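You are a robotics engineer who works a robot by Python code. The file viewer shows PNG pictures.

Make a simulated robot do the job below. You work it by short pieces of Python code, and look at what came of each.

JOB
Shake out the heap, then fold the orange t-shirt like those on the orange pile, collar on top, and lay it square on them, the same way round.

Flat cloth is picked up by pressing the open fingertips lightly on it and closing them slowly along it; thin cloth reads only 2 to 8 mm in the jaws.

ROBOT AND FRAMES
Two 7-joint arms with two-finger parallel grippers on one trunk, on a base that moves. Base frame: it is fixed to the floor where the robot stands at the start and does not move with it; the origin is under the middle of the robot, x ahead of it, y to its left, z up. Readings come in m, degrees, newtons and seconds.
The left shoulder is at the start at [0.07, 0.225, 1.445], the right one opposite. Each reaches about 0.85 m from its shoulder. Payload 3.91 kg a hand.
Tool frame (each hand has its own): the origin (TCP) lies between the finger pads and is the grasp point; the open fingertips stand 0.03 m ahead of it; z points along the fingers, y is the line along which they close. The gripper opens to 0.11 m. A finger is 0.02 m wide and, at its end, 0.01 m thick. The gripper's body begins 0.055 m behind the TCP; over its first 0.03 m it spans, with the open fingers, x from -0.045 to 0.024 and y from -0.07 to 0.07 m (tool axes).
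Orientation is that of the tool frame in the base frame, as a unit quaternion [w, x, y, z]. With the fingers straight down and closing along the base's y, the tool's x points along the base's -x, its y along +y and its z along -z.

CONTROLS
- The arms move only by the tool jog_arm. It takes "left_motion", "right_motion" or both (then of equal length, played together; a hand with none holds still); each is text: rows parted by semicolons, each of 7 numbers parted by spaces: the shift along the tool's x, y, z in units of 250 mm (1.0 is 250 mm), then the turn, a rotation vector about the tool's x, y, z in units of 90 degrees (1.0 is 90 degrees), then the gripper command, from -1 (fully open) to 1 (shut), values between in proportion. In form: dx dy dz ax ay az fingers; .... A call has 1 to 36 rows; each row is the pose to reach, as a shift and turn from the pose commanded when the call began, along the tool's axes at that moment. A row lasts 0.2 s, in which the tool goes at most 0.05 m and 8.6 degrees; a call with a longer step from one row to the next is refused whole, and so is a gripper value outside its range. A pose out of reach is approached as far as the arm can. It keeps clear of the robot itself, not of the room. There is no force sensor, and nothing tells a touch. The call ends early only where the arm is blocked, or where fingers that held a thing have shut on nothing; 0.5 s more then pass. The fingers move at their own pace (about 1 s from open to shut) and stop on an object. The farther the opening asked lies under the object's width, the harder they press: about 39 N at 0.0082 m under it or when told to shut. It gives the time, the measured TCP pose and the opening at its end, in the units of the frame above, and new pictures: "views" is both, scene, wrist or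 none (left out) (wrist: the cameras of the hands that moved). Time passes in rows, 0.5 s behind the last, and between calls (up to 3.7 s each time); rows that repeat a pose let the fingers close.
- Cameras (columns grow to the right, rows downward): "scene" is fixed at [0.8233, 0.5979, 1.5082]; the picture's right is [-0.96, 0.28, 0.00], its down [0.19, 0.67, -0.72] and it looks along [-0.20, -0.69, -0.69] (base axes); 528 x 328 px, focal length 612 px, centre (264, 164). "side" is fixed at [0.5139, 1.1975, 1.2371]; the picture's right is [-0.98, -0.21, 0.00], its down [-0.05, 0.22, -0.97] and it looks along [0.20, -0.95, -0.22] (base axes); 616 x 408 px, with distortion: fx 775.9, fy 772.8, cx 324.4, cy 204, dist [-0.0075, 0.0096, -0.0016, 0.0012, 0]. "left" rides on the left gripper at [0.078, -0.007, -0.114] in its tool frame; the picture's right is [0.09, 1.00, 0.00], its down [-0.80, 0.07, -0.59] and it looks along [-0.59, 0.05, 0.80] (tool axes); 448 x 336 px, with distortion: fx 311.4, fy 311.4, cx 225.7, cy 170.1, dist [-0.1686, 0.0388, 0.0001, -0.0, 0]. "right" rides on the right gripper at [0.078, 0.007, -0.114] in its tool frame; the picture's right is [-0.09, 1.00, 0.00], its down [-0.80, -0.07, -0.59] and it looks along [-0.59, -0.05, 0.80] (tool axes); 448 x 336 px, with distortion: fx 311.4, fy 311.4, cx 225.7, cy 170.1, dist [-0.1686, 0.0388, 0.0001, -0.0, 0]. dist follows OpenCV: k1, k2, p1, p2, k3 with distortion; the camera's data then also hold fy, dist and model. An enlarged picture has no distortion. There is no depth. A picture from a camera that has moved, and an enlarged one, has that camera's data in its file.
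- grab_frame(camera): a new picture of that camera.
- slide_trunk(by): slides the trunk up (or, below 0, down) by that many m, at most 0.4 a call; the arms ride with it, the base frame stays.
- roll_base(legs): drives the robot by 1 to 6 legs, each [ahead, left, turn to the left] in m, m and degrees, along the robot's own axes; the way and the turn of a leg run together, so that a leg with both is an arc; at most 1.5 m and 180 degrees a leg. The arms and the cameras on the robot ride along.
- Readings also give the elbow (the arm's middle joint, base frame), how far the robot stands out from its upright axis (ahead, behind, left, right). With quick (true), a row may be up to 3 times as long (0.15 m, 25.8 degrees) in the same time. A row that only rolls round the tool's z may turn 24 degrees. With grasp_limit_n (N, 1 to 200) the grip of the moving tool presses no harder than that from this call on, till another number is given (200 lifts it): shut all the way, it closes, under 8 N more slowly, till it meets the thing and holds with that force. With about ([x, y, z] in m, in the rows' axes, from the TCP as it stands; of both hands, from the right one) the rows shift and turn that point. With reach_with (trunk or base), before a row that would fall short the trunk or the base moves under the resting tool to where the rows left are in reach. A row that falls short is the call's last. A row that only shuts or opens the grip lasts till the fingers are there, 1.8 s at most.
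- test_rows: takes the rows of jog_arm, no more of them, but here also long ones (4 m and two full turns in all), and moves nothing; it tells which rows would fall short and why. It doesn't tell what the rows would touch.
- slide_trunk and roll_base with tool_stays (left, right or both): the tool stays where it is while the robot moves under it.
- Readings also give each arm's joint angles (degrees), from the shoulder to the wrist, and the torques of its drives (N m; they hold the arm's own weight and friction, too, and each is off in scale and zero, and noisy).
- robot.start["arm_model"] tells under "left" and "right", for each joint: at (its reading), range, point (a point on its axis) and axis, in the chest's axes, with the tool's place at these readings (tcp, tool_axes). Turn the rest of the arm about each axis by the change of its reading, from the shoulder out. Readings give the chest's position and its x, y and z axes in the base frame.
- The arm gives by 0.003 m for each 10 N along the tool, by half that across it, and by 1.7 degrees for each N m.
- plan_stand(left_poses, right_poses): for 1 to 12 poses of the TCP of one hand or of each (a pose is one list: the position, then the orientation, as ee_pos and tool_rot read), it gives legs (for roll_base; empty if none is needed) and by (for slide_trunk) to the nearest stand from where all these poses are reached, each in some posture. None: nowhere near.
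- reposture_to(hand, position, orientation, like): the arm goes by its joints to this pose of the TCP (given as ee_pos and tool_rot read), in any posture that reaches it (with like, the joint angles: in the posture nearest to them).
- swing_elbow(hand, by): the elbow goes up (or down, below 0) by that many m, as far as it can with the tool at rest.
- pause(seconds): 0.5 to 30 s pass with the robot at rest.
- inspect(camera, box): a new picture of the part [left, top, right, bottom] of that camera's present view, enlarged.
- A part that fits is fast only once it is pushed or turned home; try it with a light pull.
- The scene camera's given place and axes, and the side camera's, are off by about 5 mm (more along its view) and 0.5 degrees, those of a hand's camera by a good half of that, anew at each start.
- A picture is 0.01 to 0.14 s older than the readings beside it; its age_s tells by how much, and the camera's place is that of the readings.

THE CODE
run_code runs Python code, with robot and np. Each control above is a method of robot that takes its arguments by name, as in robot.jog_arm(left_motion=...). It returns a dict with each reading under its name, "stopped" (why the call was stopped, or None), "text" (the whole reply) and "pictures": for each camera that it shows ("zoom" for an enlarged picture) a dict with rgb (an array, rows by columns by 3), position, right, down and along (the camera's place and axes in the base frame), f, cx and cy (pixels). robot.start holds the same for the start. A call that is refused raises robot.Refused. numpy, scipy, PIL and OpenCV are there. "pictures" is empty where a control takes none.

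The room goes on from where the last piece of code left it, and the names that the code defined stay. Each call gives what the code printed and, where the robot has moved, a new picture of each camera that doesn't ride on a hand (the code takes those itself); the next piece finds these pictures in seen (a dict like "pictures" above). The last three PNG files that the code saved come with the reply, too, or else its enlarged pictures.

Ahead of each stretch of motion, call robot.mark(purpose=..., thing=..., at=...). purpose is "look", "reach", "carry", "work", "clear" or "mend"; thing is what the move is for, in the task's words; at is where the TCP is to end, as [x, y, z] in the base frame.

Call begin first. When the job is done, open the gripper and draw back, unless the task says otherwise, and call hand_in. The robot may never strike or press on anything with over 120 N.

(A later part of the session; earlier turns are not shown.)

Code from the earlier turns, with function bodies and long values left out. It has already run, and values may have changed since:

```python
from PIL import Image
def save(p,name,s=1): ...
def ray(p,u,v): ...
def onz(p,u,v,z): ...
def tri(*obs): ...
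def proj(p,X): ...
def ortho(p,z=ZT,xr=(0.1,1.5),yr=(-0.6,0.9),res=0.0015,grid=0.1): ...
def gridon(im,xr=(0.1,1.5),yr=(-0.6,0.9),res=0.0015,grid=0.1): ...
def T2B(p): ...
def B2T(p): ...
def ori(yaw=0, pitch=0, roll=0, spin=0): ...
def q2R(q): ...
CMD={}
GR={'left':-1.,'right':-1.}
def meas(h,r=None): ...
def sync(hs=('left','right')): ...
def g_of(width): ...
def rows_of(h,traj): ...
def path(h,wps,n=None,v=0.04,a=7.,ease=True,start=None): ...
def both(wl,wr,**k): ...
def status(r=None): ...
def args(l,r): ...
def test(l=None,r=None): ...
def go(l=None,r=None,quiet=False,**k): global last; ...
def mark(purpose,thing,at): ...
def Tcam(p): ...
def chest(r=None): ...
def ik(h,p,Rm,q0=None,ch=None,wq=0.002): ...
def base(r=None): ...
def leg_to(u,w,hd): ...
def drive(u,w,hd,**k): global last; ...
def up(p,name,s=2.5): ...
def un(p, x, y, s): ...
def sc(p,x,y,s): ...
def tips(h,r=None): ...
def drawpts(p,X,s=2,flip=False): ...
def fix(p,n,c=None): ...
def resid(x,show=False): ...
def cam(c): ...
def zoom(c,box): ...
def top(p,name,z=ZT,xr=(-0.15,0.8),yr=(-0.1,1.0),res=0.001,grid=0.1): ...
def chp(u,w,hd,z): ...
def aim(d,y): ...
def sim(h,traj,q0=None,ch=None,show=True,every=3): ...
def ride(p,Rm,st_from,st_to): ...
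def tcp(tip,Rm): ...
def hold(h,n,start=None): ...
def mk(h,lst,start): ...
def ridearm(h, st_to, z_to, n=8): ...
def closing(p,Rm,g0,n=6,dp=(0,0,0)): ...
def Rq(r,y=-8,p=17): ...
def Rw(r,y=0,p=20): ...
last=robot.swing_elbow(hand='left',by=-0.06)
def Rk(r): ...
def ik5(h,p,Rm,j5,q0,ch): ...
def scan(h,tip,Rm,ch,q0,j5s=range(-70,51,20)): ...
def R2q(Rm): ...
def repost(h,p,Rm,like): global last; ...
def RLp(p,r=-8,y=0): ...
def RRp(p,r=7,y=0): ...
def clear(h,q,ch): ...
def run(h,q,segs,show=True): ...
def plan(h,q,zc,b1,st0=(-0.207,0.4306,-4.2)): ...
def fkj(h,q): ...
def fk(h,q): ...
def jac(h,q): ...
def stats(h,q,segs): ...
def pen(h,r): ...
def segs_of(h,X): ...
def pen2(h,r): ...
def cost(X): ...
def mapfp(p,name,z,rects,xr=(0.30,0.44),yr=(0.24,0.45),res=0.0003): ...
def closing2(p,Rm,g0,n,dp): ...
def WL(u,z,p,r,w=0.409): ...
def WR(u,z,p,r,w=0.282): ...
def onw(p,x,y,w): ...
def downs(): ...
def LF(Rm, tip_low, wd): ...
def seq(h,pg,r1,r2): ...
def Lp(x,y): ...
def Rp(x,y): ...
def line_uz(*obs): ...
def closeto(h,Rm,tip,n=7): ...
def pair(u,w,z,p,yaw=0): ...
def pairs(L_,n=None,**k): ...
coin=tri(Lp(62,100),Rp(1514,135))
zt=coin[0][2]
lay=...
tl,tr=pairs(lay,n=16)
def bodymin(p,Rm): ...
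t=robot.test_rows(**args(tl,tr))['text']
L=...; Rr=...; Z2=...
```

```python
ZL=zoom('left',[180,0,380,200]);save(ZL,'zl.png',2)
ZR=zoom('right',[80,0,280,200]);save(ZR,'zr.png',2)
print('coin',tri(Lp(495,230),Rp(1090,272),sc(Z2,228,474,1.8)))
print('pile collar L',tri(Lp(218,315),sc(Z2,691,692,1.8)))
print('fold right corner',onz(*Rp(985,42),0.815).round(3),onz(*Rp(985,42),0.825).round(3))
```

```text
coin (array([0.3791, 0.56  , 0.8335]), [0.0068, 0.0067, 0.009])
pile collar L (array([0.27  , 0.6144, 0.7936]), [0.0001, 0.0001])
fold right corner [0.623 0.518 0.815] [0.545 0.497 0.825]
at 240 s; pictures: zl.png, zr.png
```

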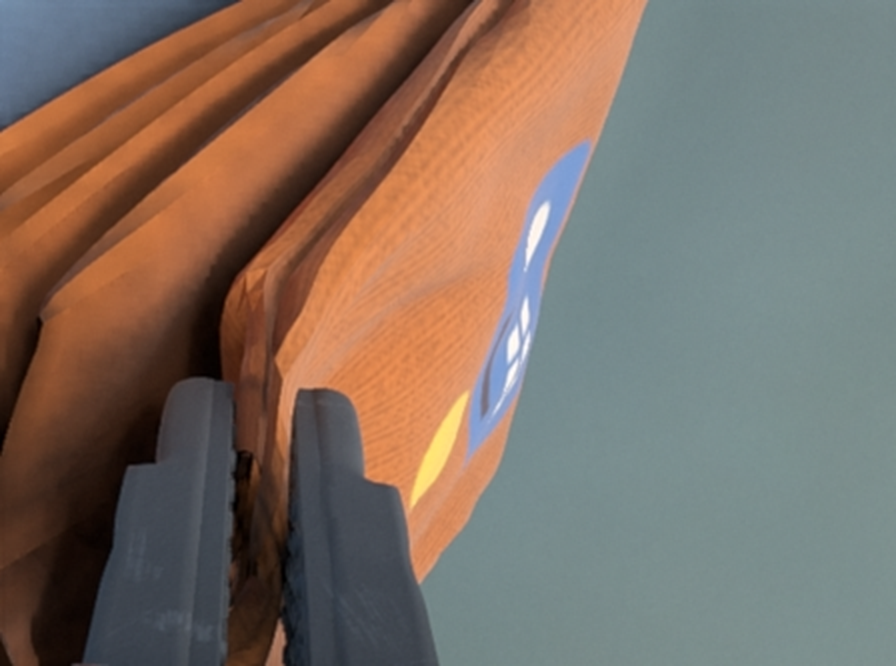

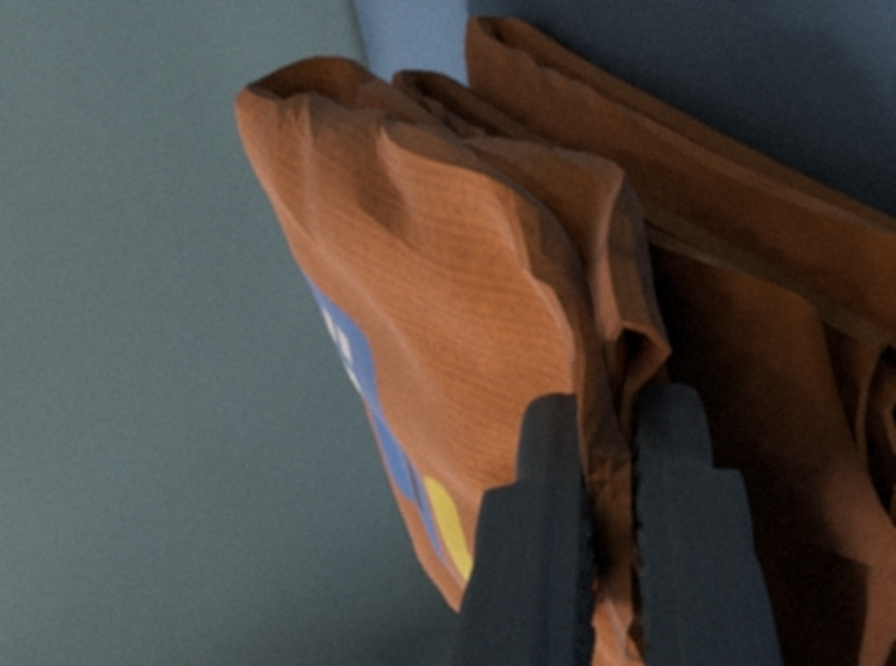

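```python
print('coin',tri(sc(ZL,441,448,2),sc(ZR,449,527,2)))
T={}
for i,h in enumerate(('left','right')):
    p,Rm,_=pair(0.323,0.5595,0.809,62,0)[i]
    y=Rm[:,1]*np.sign(Rm[2,1]);low=p+0.03*Rm[:,2]-y*0.004
    d=-Rm[:,2].copy();d[2]=0;d/=np.linalg.norm(d)
    A=[(p+[0,0,0.003],Rm,1.0),(p,Rm,1.0)]
    A+=[(LF(Rm,low,0.012),Rm,g_of(0.02)),(LF(Rm,low,0.024),Rm,g_of(0.034)),(LF(Rm,low,0.034),Rm,g_of(0.036))]
    B=path(h,[(LF(Rm,low+d*0.075+[0,0,0.002],0.036),Rm,None)],start=A[-1],n=6)
    T[h]=A+B;run(h,np.array(last[h+'_joint angles']),[('rel',T[h],chest())]);print(min(bodymin(*x[:2]) for x in T[h]))
t=robot.test_rows(**args(T['left'],T['right']))['text'];print(t)
if 'every row' in t:
    mark('clear','folded t-shirt on the pile',T['right'][-1][0])
    go(T['left'],T['right'])
    Z2=zoom('side',[200,270,400,408]);save(Z2,'z2.png',1.8)
    Rr=cam('right');L=cam('left')
    Image.fromarray(np.hstack([L['rgb'],Rr['rgb']])).resize((1568,588),Image.LANCZOS).save('lr.png')
```

```text
coin (array([0.3893, 0.5606, 0.8321]), [0.0017, 0.0017])
left rel q [ 14.  47. -80.  94.  38. -17. -32.] elbow w 0.92 0.96 J2min 38 J5 30 38 J6min -18 err 0.0 col/chest 0.203 0.213
0.7812563858165081
right rel q [  3.  19. -63.  86.  39. -21. -62.] elbow w 0.22 0.26 J2min 12 J5 31 39 J6min -22 err 0.0 col/chest 0.118 0.143
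0.7851422902967147
every row is in reach
left tcp [0.2337 0.6539 0.8386] z [ 0.84 -0.33 -0.44] y [0.47 0.   0.88] w 0.0357 elbow [-0.074  0.956  1.126] q [13.4, 47.3, -79.2, 94.9, 38.8, -16.9, -33.2]
right tcp [0.2293 0.4853 0.8373] z [ 0.87  0.14 -0.47] y [-0.47  0.   -0.88] w 0.0361 elbow [-0.158  0.218  1.05 ] q [2.1, 19.7, -62.7, 87.1, 39.0, -21.2, -62.1]
base [-0.225   0.5366] -3.8 chest z 1.3372 t 243.1 stopped None
at 243 s; pictures: scene, side, z2.png, lr.png
```

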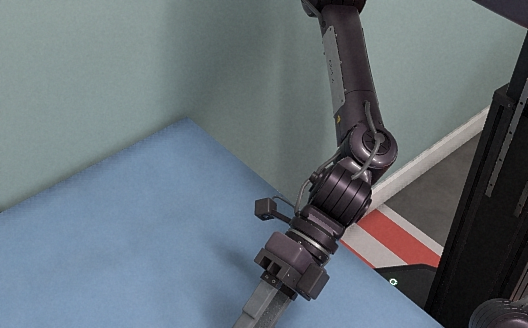

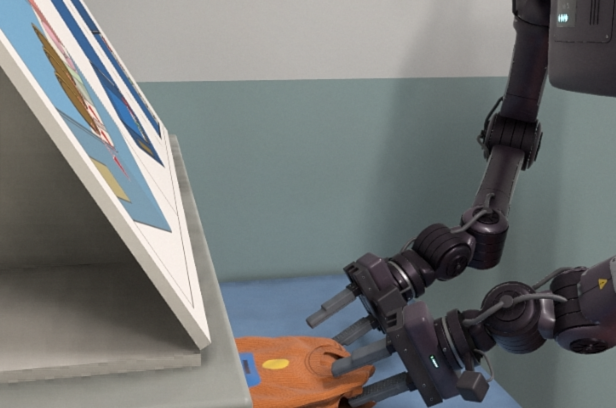

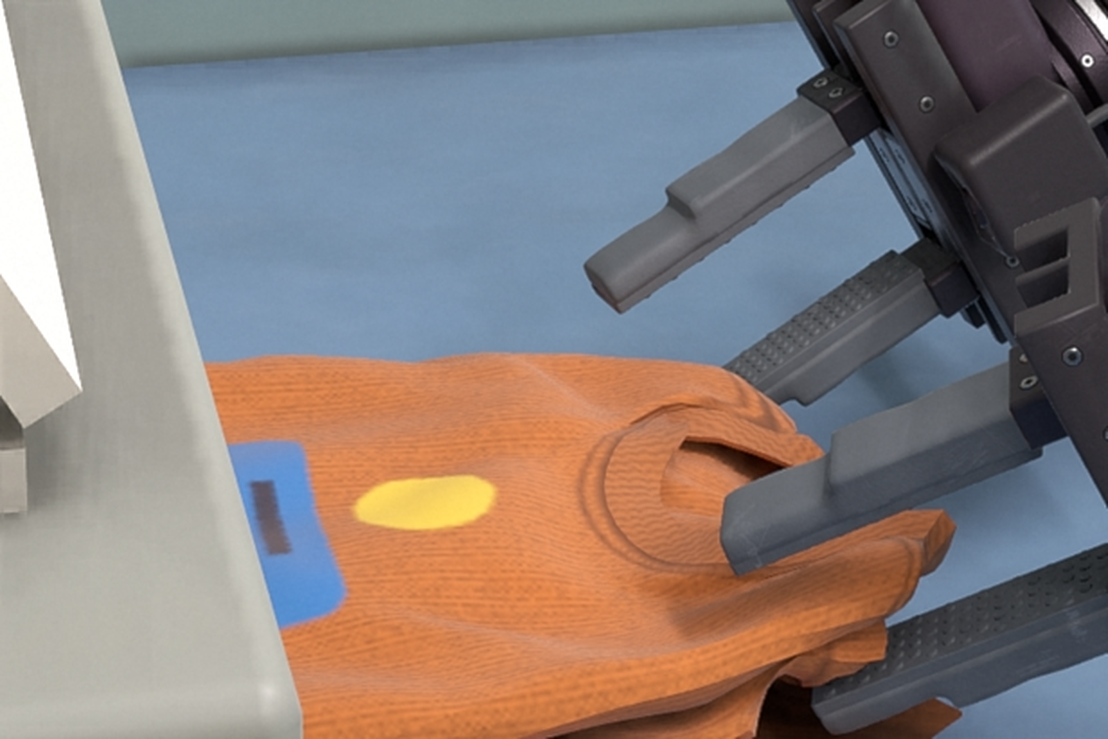

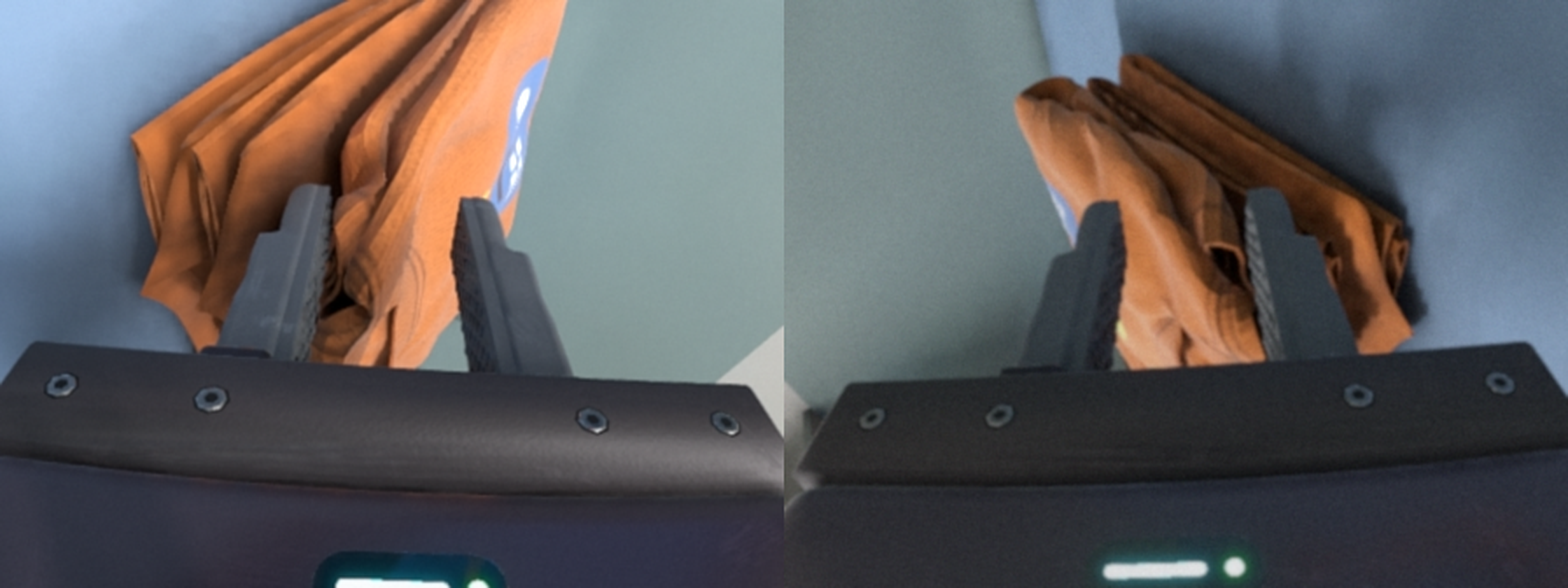

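```python
print('pile collar L now',tri(Lp(200,308),sc(Z2,961,714,1.8)))
print('coin now',tri(sc(Z2,426,502,1.8),Rp(1120,338)))
for h in('left','right'): print(h,tips(h).round(4))
print(last['left_joint torques'],last['right_joint torques'])
ZL=zoom('left',[60,0,330,210]);save(ZL,'zl.png',2.2)
ZR=zoom('right',[120,10,390,215]);save(ZR,'zr.png',2.2)
Z3=zoom('side',[230,330,400,408]);save(Z3,'z3.png',2)
```

```text
pile collar L now (array([0.2111, 0.635 , 0.7922]), [0.0005, 0.0005])
coin now (array([0.3256, 0.597 , 0.8353]), [0.0045, 0.0045])
left [[0.2476 0.6346 0.8111]
 [0.2534 0.6535 0.8081]
 [0.2429 0.6346 0.8023]
 [0.2487 0.6535 0.7992]
 [0.2643 0.6346 0.8427]
 [0.27   0.6535 0.8396]
 [0.2689 0.6347 0.8516]
 [0.2747 0.6536 0.8485]]
right [[0.2627 0.4995 0.8399]
 [0.2653 0.4797 0.8386]
 [0.2675 0.4995 0.8488]
 [0.27   0.4797 0.8474]
 [0.2458 0.4995 0.8081]
 [0.2483 0.4797 0.8067]
 [0.2411 0.4995 0.7993]
 [0.2436 0.4797 0.7979]]
[6.08, 3.74, 4.49, 4.71, 0.67, 0.01, -0.23] [5.5, -3.02, 1.79, 7.64, 0.73, 0.76, -0.05]
at 243 s; pictures: zl.png, zr.png, z3.png
```

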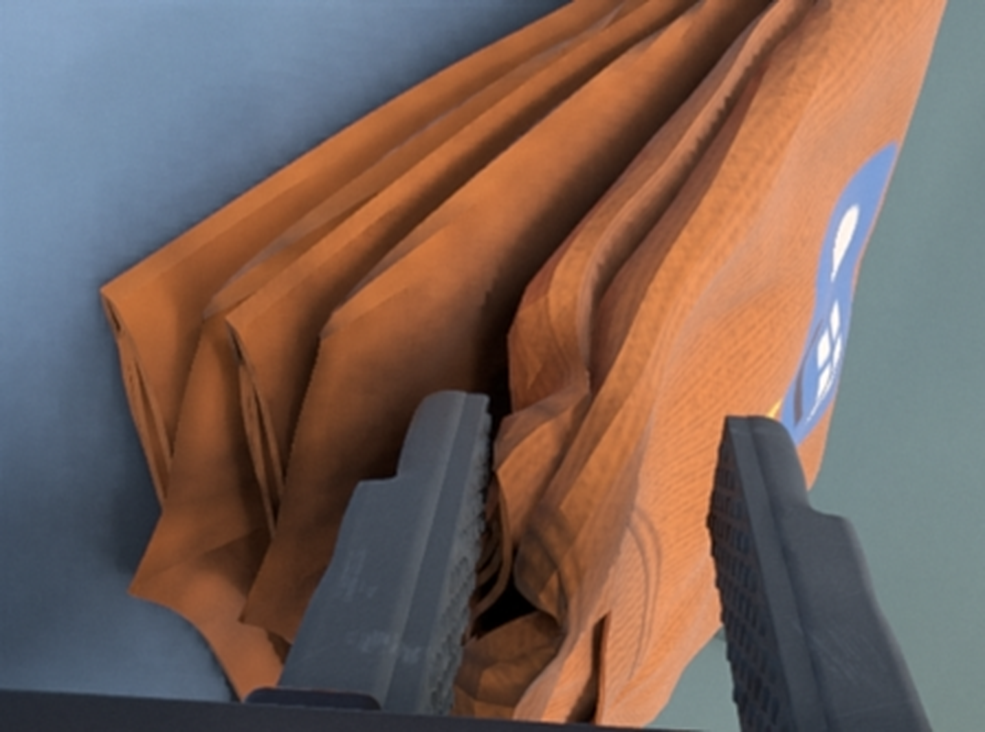

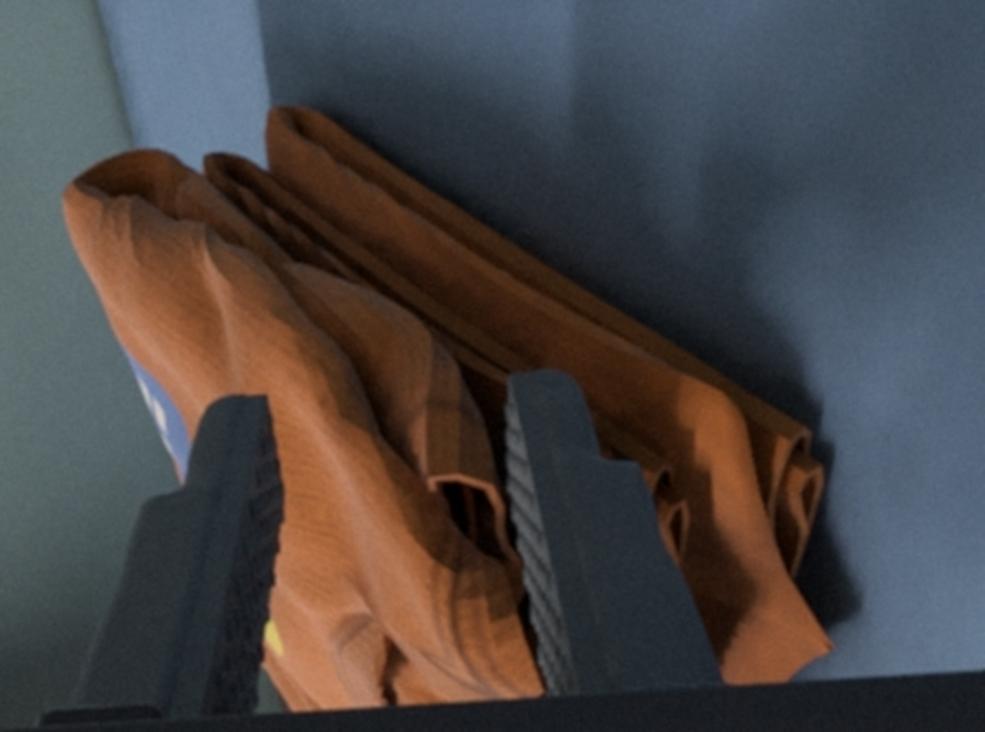

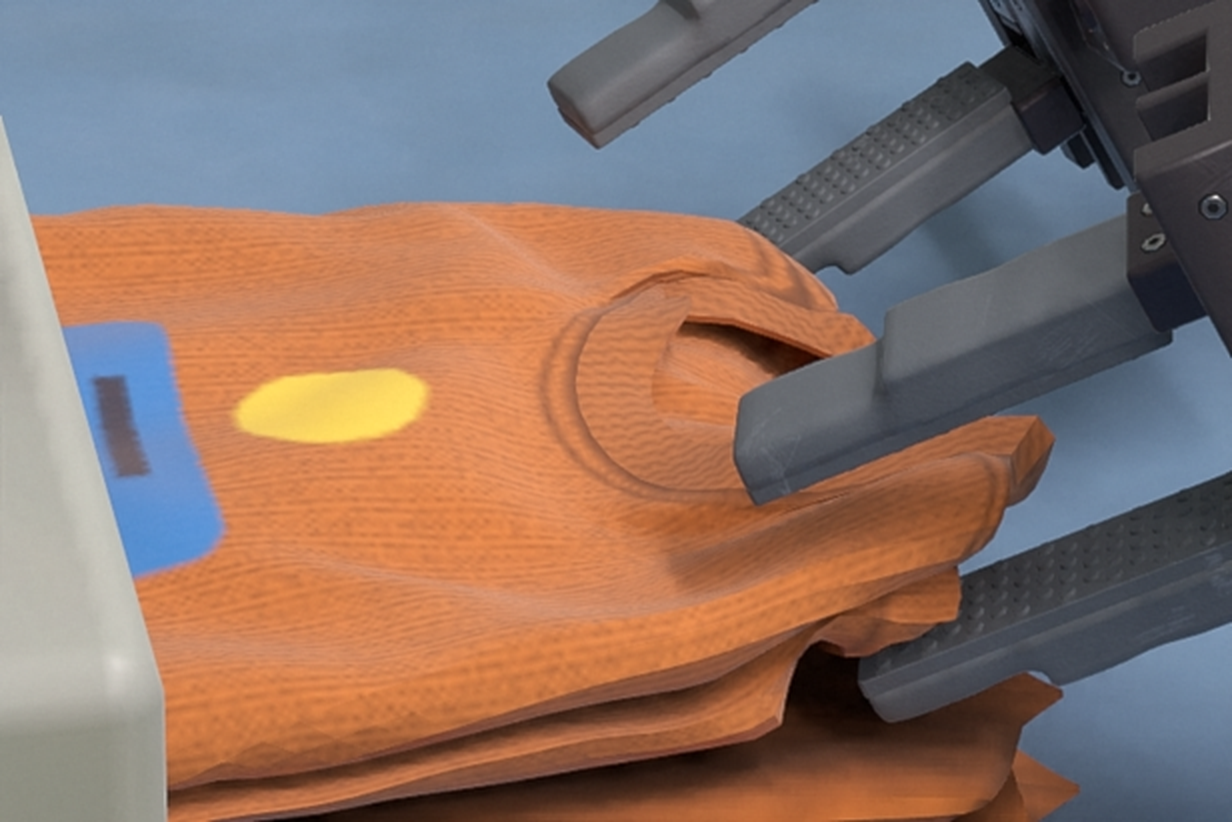

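```python
pR0,RR0=CMD['right']
Rv=RRp(28,10)
wr=[(pR0+[-0.025,-0.008,0.008],None,None),(pR0+[-0.045,-0.018,0.045],RRp(57,8),g_of(0.05)),(tcp((0.25,0.46,0.93),RRp(40,9)),RRp(40,9),g_of(0.07)),(tcp((0.32,0.46,0.97),Rv),Rv,g_of(0.09))]
tr=path('right',wr,n=11)
a2=sim('right',tr);run('right',np.array(last['right_joint angles']),[('up',tr,chest())])
t=robot.test_rows(**args(None,tr))['text'];print(t)
if 'every row' in t:
    mark('clear','folded t-shirt on the pile',tr[-1][0])
    go(None,tr)
    Rr=cam('right');save(Rr,'r.png',2)
    top(Rr,'tr.png',z=0.80,xr=(0.16,0.52),yr=(0.42,0.72),res=0.0005,grid=0.05)
    Z3=zoom('side',[230,330,400,408]);save(Z3,'z3.png',2)
```

```text
right 2 [ -3.  27. -63. 102.  42. -29. -66.] elbow [-0.19  0.19  1.06] wrist [0.03 0.44 0.97] err 0.0
right 5 [ -0.  28. -50. 115.  20. -55. -59.] elbow [-0.17  0.18  1.07] wrist [0.08 0.43 1.07] err 0.0
right 8 [  2.   4. -23. 109. -14. -76. -58.] elbow [-0.14  0.29  1.04] wrist [0.17 0.42 1.14] err 0.0
right 10 [  9.  -4. -16. 102. -18. -82. -62.] elbow [-0.11  0.33  1.05] wrist [0.22 0.42 1.16] err 0.0
right up q [  9.  -4. -16. 102. -18. -82. -62.] elbow w 0.17 0.33 J2min -4 J5 -18 42 J6min -82 err 0.0 col/chest 0.098 0.077
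every row is in reach
left tcp [0.2335 0.654  0.8383] z [ 0.84 -0.33 -0.44] y [0.47 0.   0.88] w 0.0357 elbow [-0.074  0.956  1.126] q [13.4, 47.3, -79.3, 95.0, 38.9, -17.0, -33.3]
right tcp [0.3063 0.4546 0.9963] z [ 0.46  0.17 -0.87] y [-0.88 -0.   -0.47] w 0.0902 elbow [-0.108  0.328  1.044] q [8.2, -4.3, -15.9, 103.5, -19.1, -82.8, -61.1]
base [-0.225   0.5366] -3.8 chest z 1.3372 t 245.7 stopped None
at 246 s; pictures: scene, side, r.png, tr.png, z3.png
```

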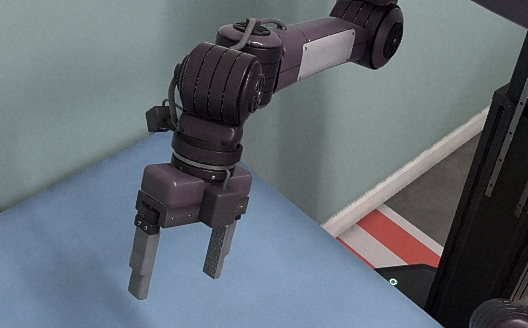

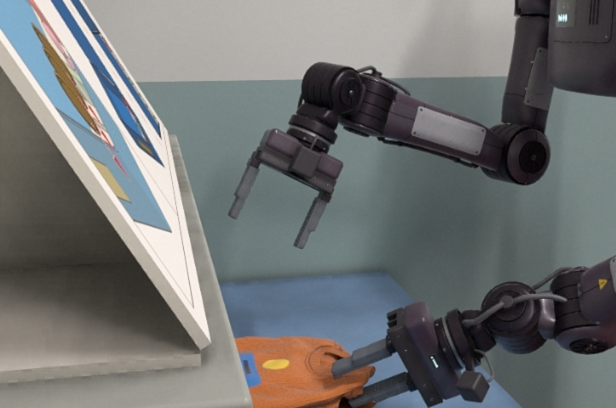

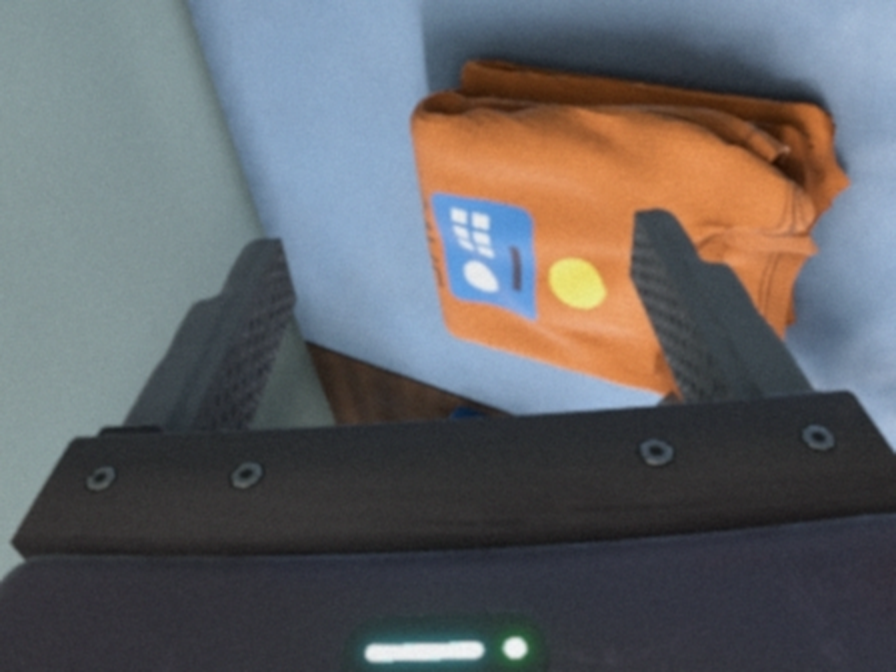

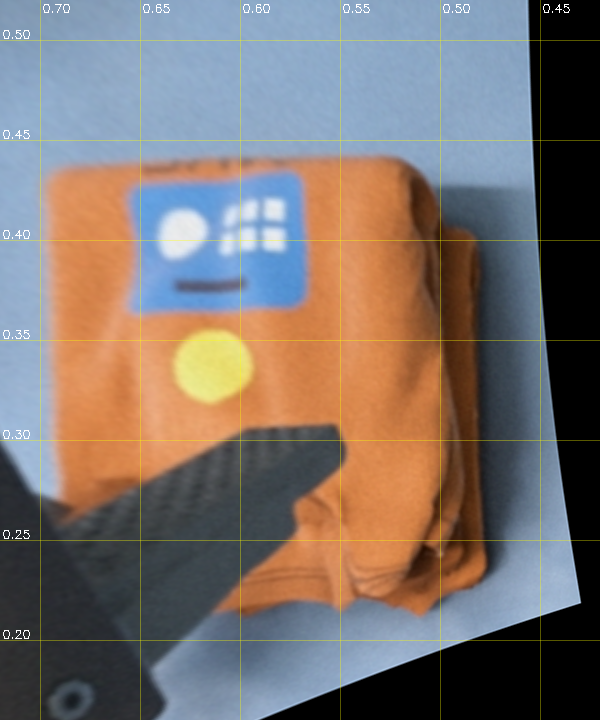

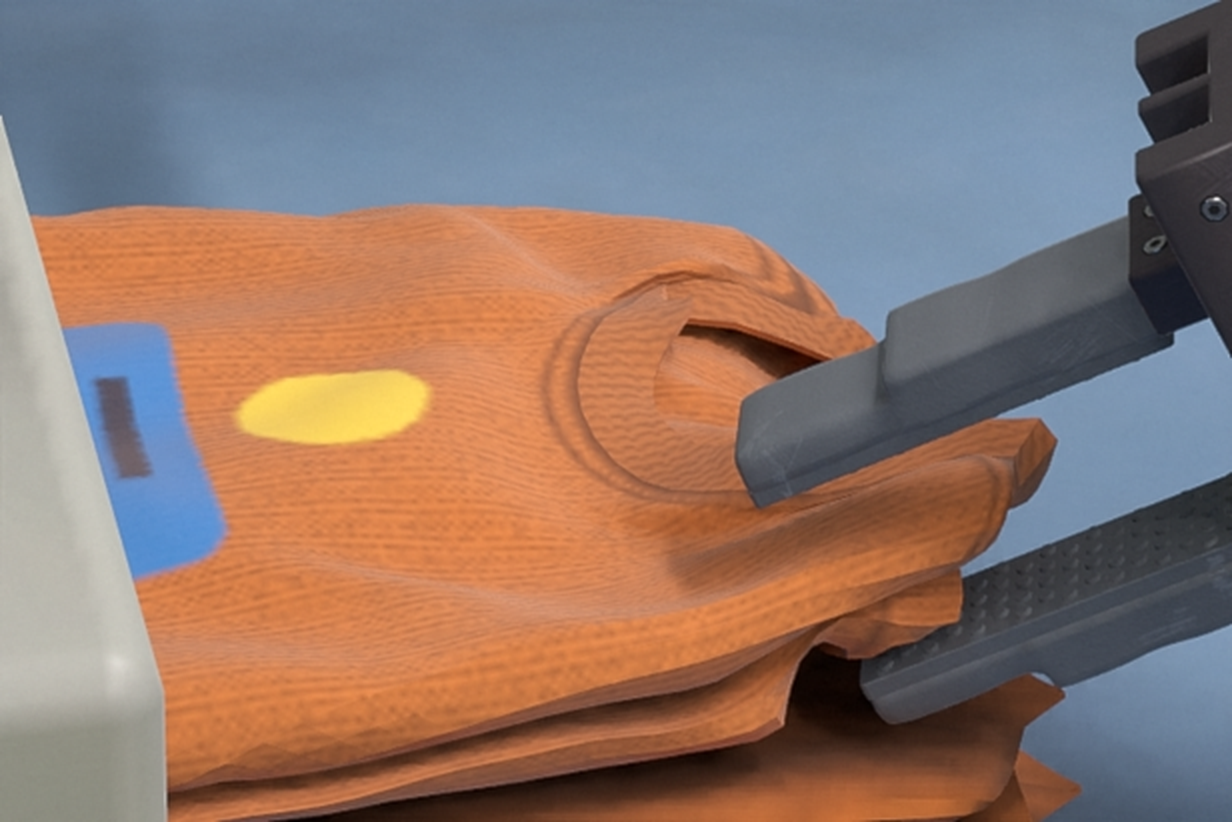

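```python
print('coin',tri(sc(Rr,578,284,2),sc(Z3,332,407,2)))
print('bottom far right',onz(*sc(Rr,466,63,2),0.77).round(3),'bottom near right',onz(*sc(Rr,828,108,2),0.765).round(3),'bottom collar R',onz(*sc(Rr,849,182,2),0.775).round(3))
pL0,RL0=CMD['left'];dv=np.array([0.941,-0.338,0]);gl=GR['left']
tl=[(pL0+[0,0,-0.002],RL0,gl),(pL0+[0,0,-0.004],RL0,gl)]+[(pL0+[0,0,-0.004]+dv*s,RL0,gl) for s in(0.004,0.012,0.02)]
mark('mend','orange pile: slide it back to its place',pL0+dv*0.063)
go(tl)
print(tips('left')[:,2].min(),last['left_joint torques'])
Rr=cam('right');save(Rr,'r.png',2);Z3=zoom('side',[230,330,400,408]);save(Z3,'z3.png',2)
```

```text
coin (array([0.3266, 0.5834, 0.8326]), [0.0001, 0.0001])
bottom far right [0.418 0.497 0.77 ] bottom near right [0.228 0.492 0.765] bottom collar R [0.209 0.523 0.775]
left tcp [0.2501 0.6474 0.8357] z [ 0.84 -0.33 -0.44] y [0.47 0.   0.88] w 0.0352 elbow [-0.063  0.948  1.123] q [16.1, 45.4, -79.8, 92.1, 37.0, -17.5, -31.6]
right tcp [0.3056 0.4544 0.9964] z [ 0.46  0.17 -0.87] y [-0.88 -0.   -0.47] w 0.0902 elbow [-0.109  0.327  1.045] q [8.3, -4.1, -16.1, 103.3, -18.9, -82.5, -61.0]
base [-0.2251  0.5366] -3.8 chest z 1.3375 t 247.0 stopped None
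0.7965396069502648 [6.9, 3.39, 4.45, 3.3, -0.27, -0.52, -0.23]
at 247 s; pictures: scene, side, r.png, z3.png
```

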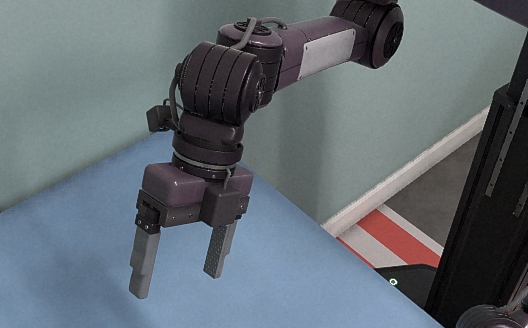

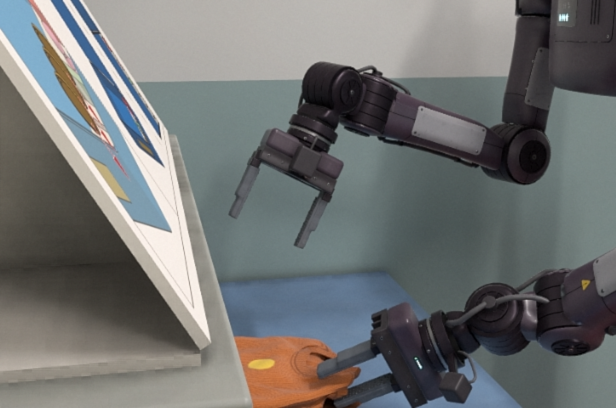

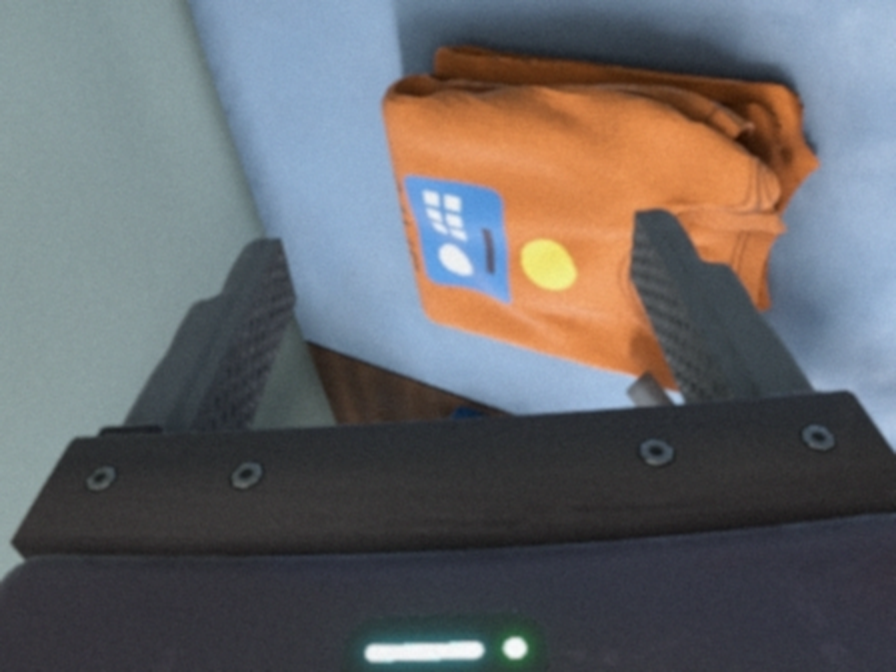

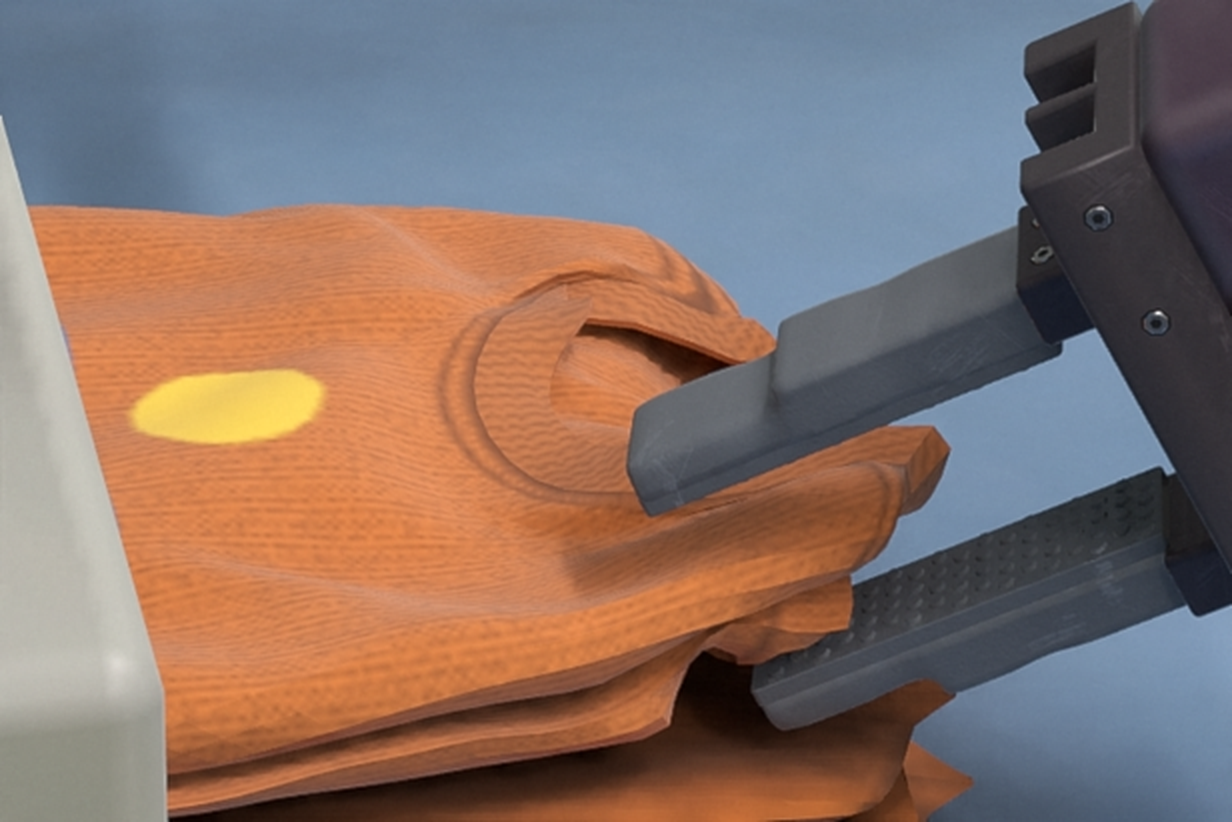

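```python
print('coin',tri(sc(Rr,549,265,2),sc(Z3,228,407,2)))
print('bottom far right',onz(*sc(Rr,438,48,2),0.77).round(3),'bottom collar R',onz(*sc(Rr,819,163,2),0.775).round(3),'collar L',onz(*sc(Z3,956,695,2),0.7925).round(3))
tl=path('left',[(pL0+[0,0,-0.004]+dv*0.0645,None,None)],n=5)
go(tl)
print(tips('left')[:,2].min(),last['left_joint torques'])
Rr=cam('right');save(Rr,'r.png',2);Z3=zoom('side',[230,330,400,408]);save(Z3,'z3.png',2)
Z2=zoom('side',[200,270,400,408]);save(Z2,'z2.png',1.8)
```

```text
coin (array([0.3439, 0.5765, 0.8313]), [0.0003, 0.0003])
bottom far right [0.436 0.49  0.77 ] bottom collar R [0.225 0.516 0.775] collar L [0.229 0.633 0.792]
left tcp [0.2922 0.6324 0.8358] z [ 0.84 -0.33 -0.44] y [0.47 0.   0.88] w 0.0352 elbow [-0.044  0.929  1.114] q [19.9, 41.0, -77.4, 86.6, 31.4, -18.0, -29.7]
right tcp [0.3055 0.4544 0.9965] z [ 0.46  0.17 -0.87] y [-0.88 -0.   -0.47] w 0.0902 elbow [-0.109  0.327  1.045] q [8.2, -4.1, -16.1, 103.4, -18.9, -82.5, -61.0]
base [-0.225   0.5366] -3.8 chest z 1.3375 t 248.5 stopped None
0.7966396069502648 [8.05, 2.14, 4.71, 3.06, -0.11, -0.38, -0.25]
at 249 s; pictures: scene, side, r.png, z3.png, z2.png
```

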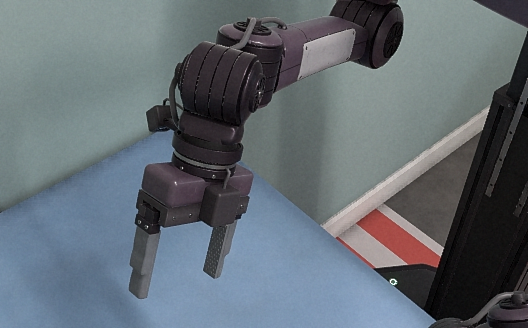

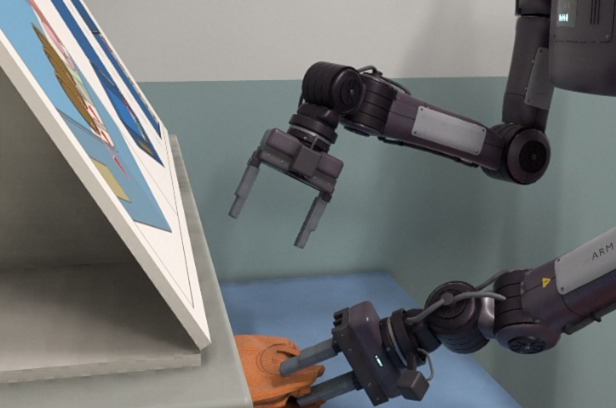

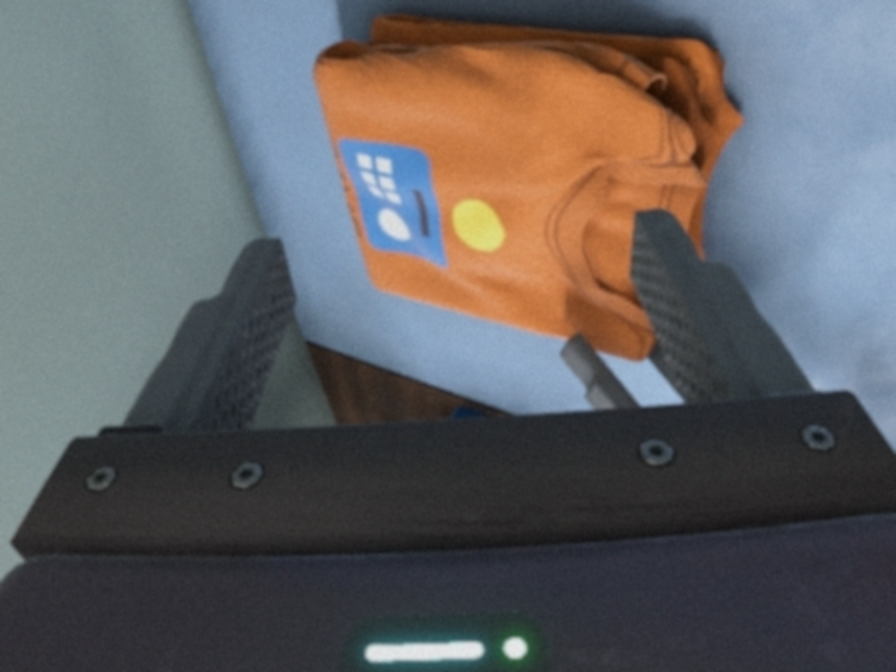

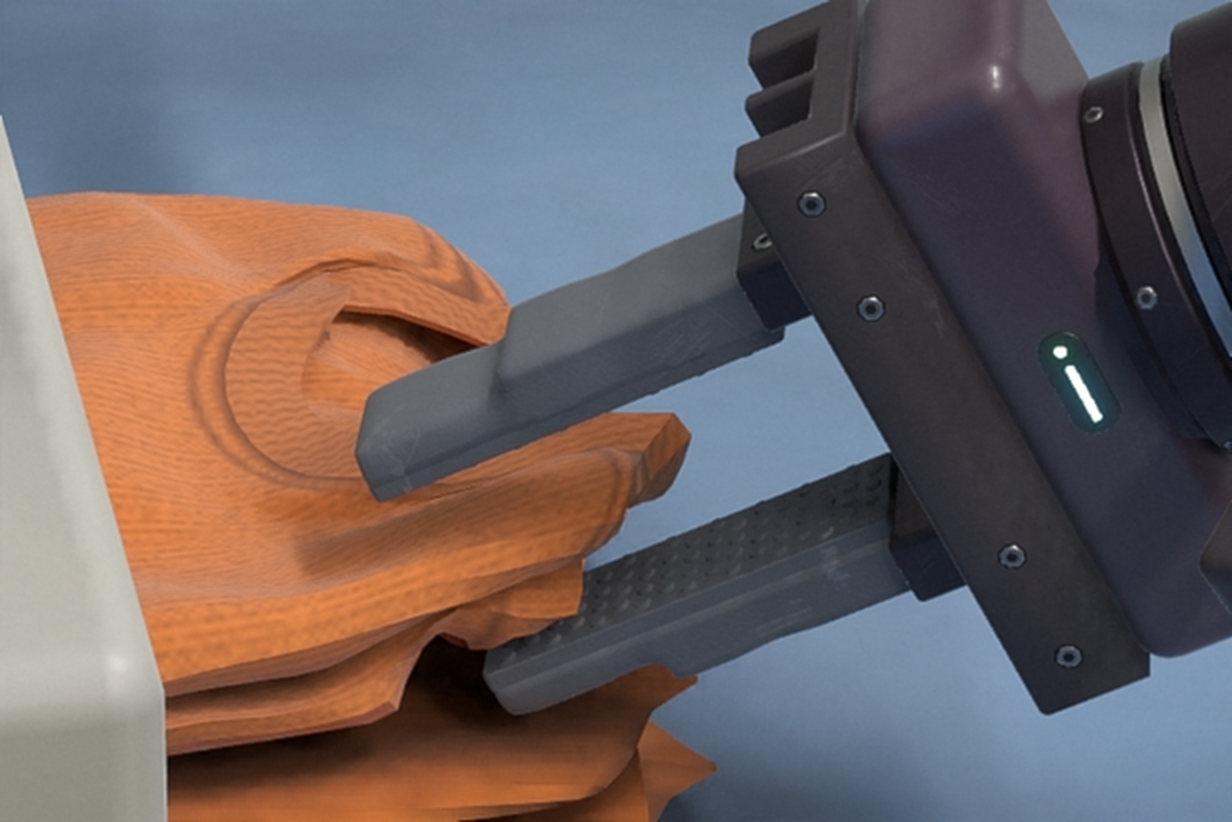

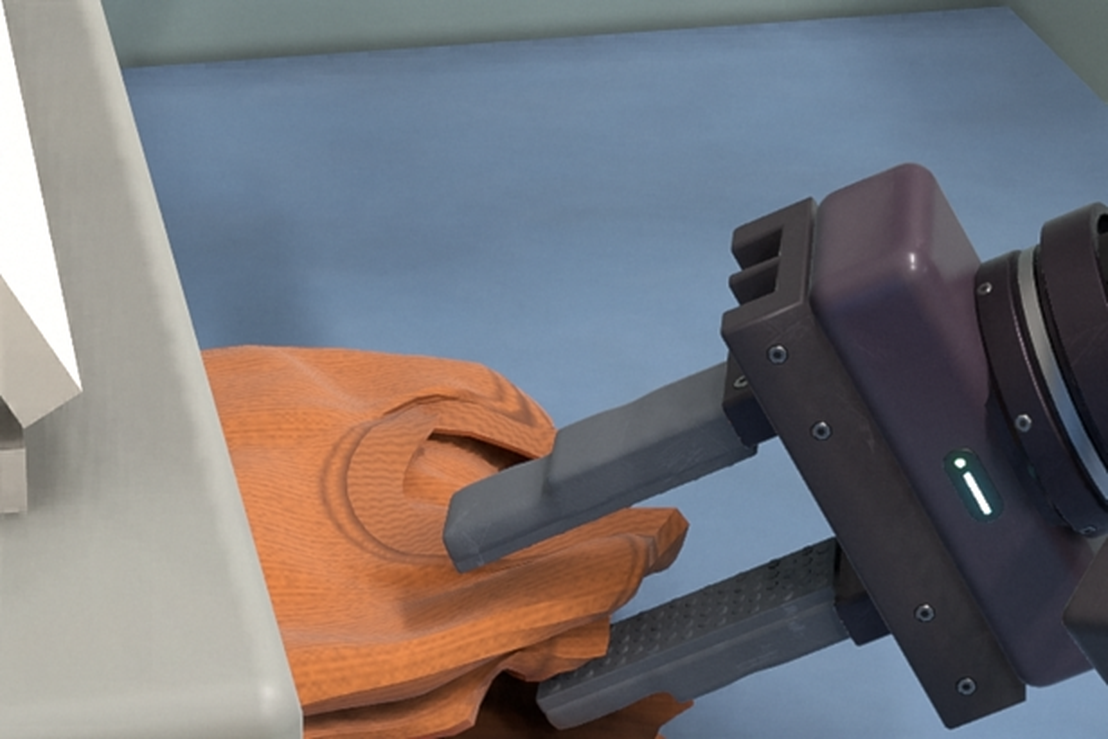

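```python
print('bottom far right',onz(*sc(Rr,375,18,2),0.77).round(3),'bottom collar R',onz(*sc(Rr,743,120,2),0.775).round(3),'collar L',onz(*sc(Z3,697,679,2),0.7925).round(3),'coin',onz(*sc(Rr,479,225,2),0.832).round(3))
p1=CMD['left'][0];up_=np.array([0,0,0.0135]);dw=np.array([-0.90,0.435,0])
tl=[(p1+up_*0.6,RL0,gl),(p1+up_,RL0,gl),(p1+up_+dw*0.003,RL0,gl)]
tl+=path('left',[(p1+up_+dw*0.06,None,None)],start=tl[-1],n=6)
run('left',np.array(last['left_joint angles']),[('out',tl,chest())])
t=robot.test_rows(**args(tl,None))['text'];print(t)
if 'every row' in t:
    mark('clear','folded t-shirt on the pile',tl[-1][0])
    go(tl)
    Rr=cam('right');save(Rr,'r.png',2);Z3=zoom('side',[230,330,400,408]);save(Z3,'z3.png',2);L=cam('left');save(L,'l.png',2)
```

```text
bottom far right [0.477 0.475 0.77 ] bottom collar R [0.266 0.502 0.775] collar L [0.27  0.618 0.792] coin [0.385 0.56  0.832]
left out q [ 15.  48. -79.  95.  37. -18. -32.] elbow w 0.93 0.96 J2min 41 J5 30 37 J6min -19 err 0.0 col/chest 0.212 0.212
every row is in reach
left tcp [0.2395 0.6578 0.8469] z [ 0.83 -0.33 -0.44] y [ 0.47 -0.    0.88] w 0.0361 elbow [-0.072  0.961  1.132] q [14.1, 48.7, -78.7, 96.5, 37.6, -17.8, -32.8]
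right tcp [0.306  0.4546 0.9962] z [ 0.46  0.17 -0.87] y [-0.88 -0.   -0.47] w 0.0902 elbow [-0.109  0.327  1.044] q [8.1, -4.1, -16.1, 103.6, -18.9, -82.6, -60.9]
base [-0.225   0.5366] -3.8 chest z 1.3374 t 250.8 stopped None
at 251 s; pictures: scene, side, r.png, z3.png, l.png
```

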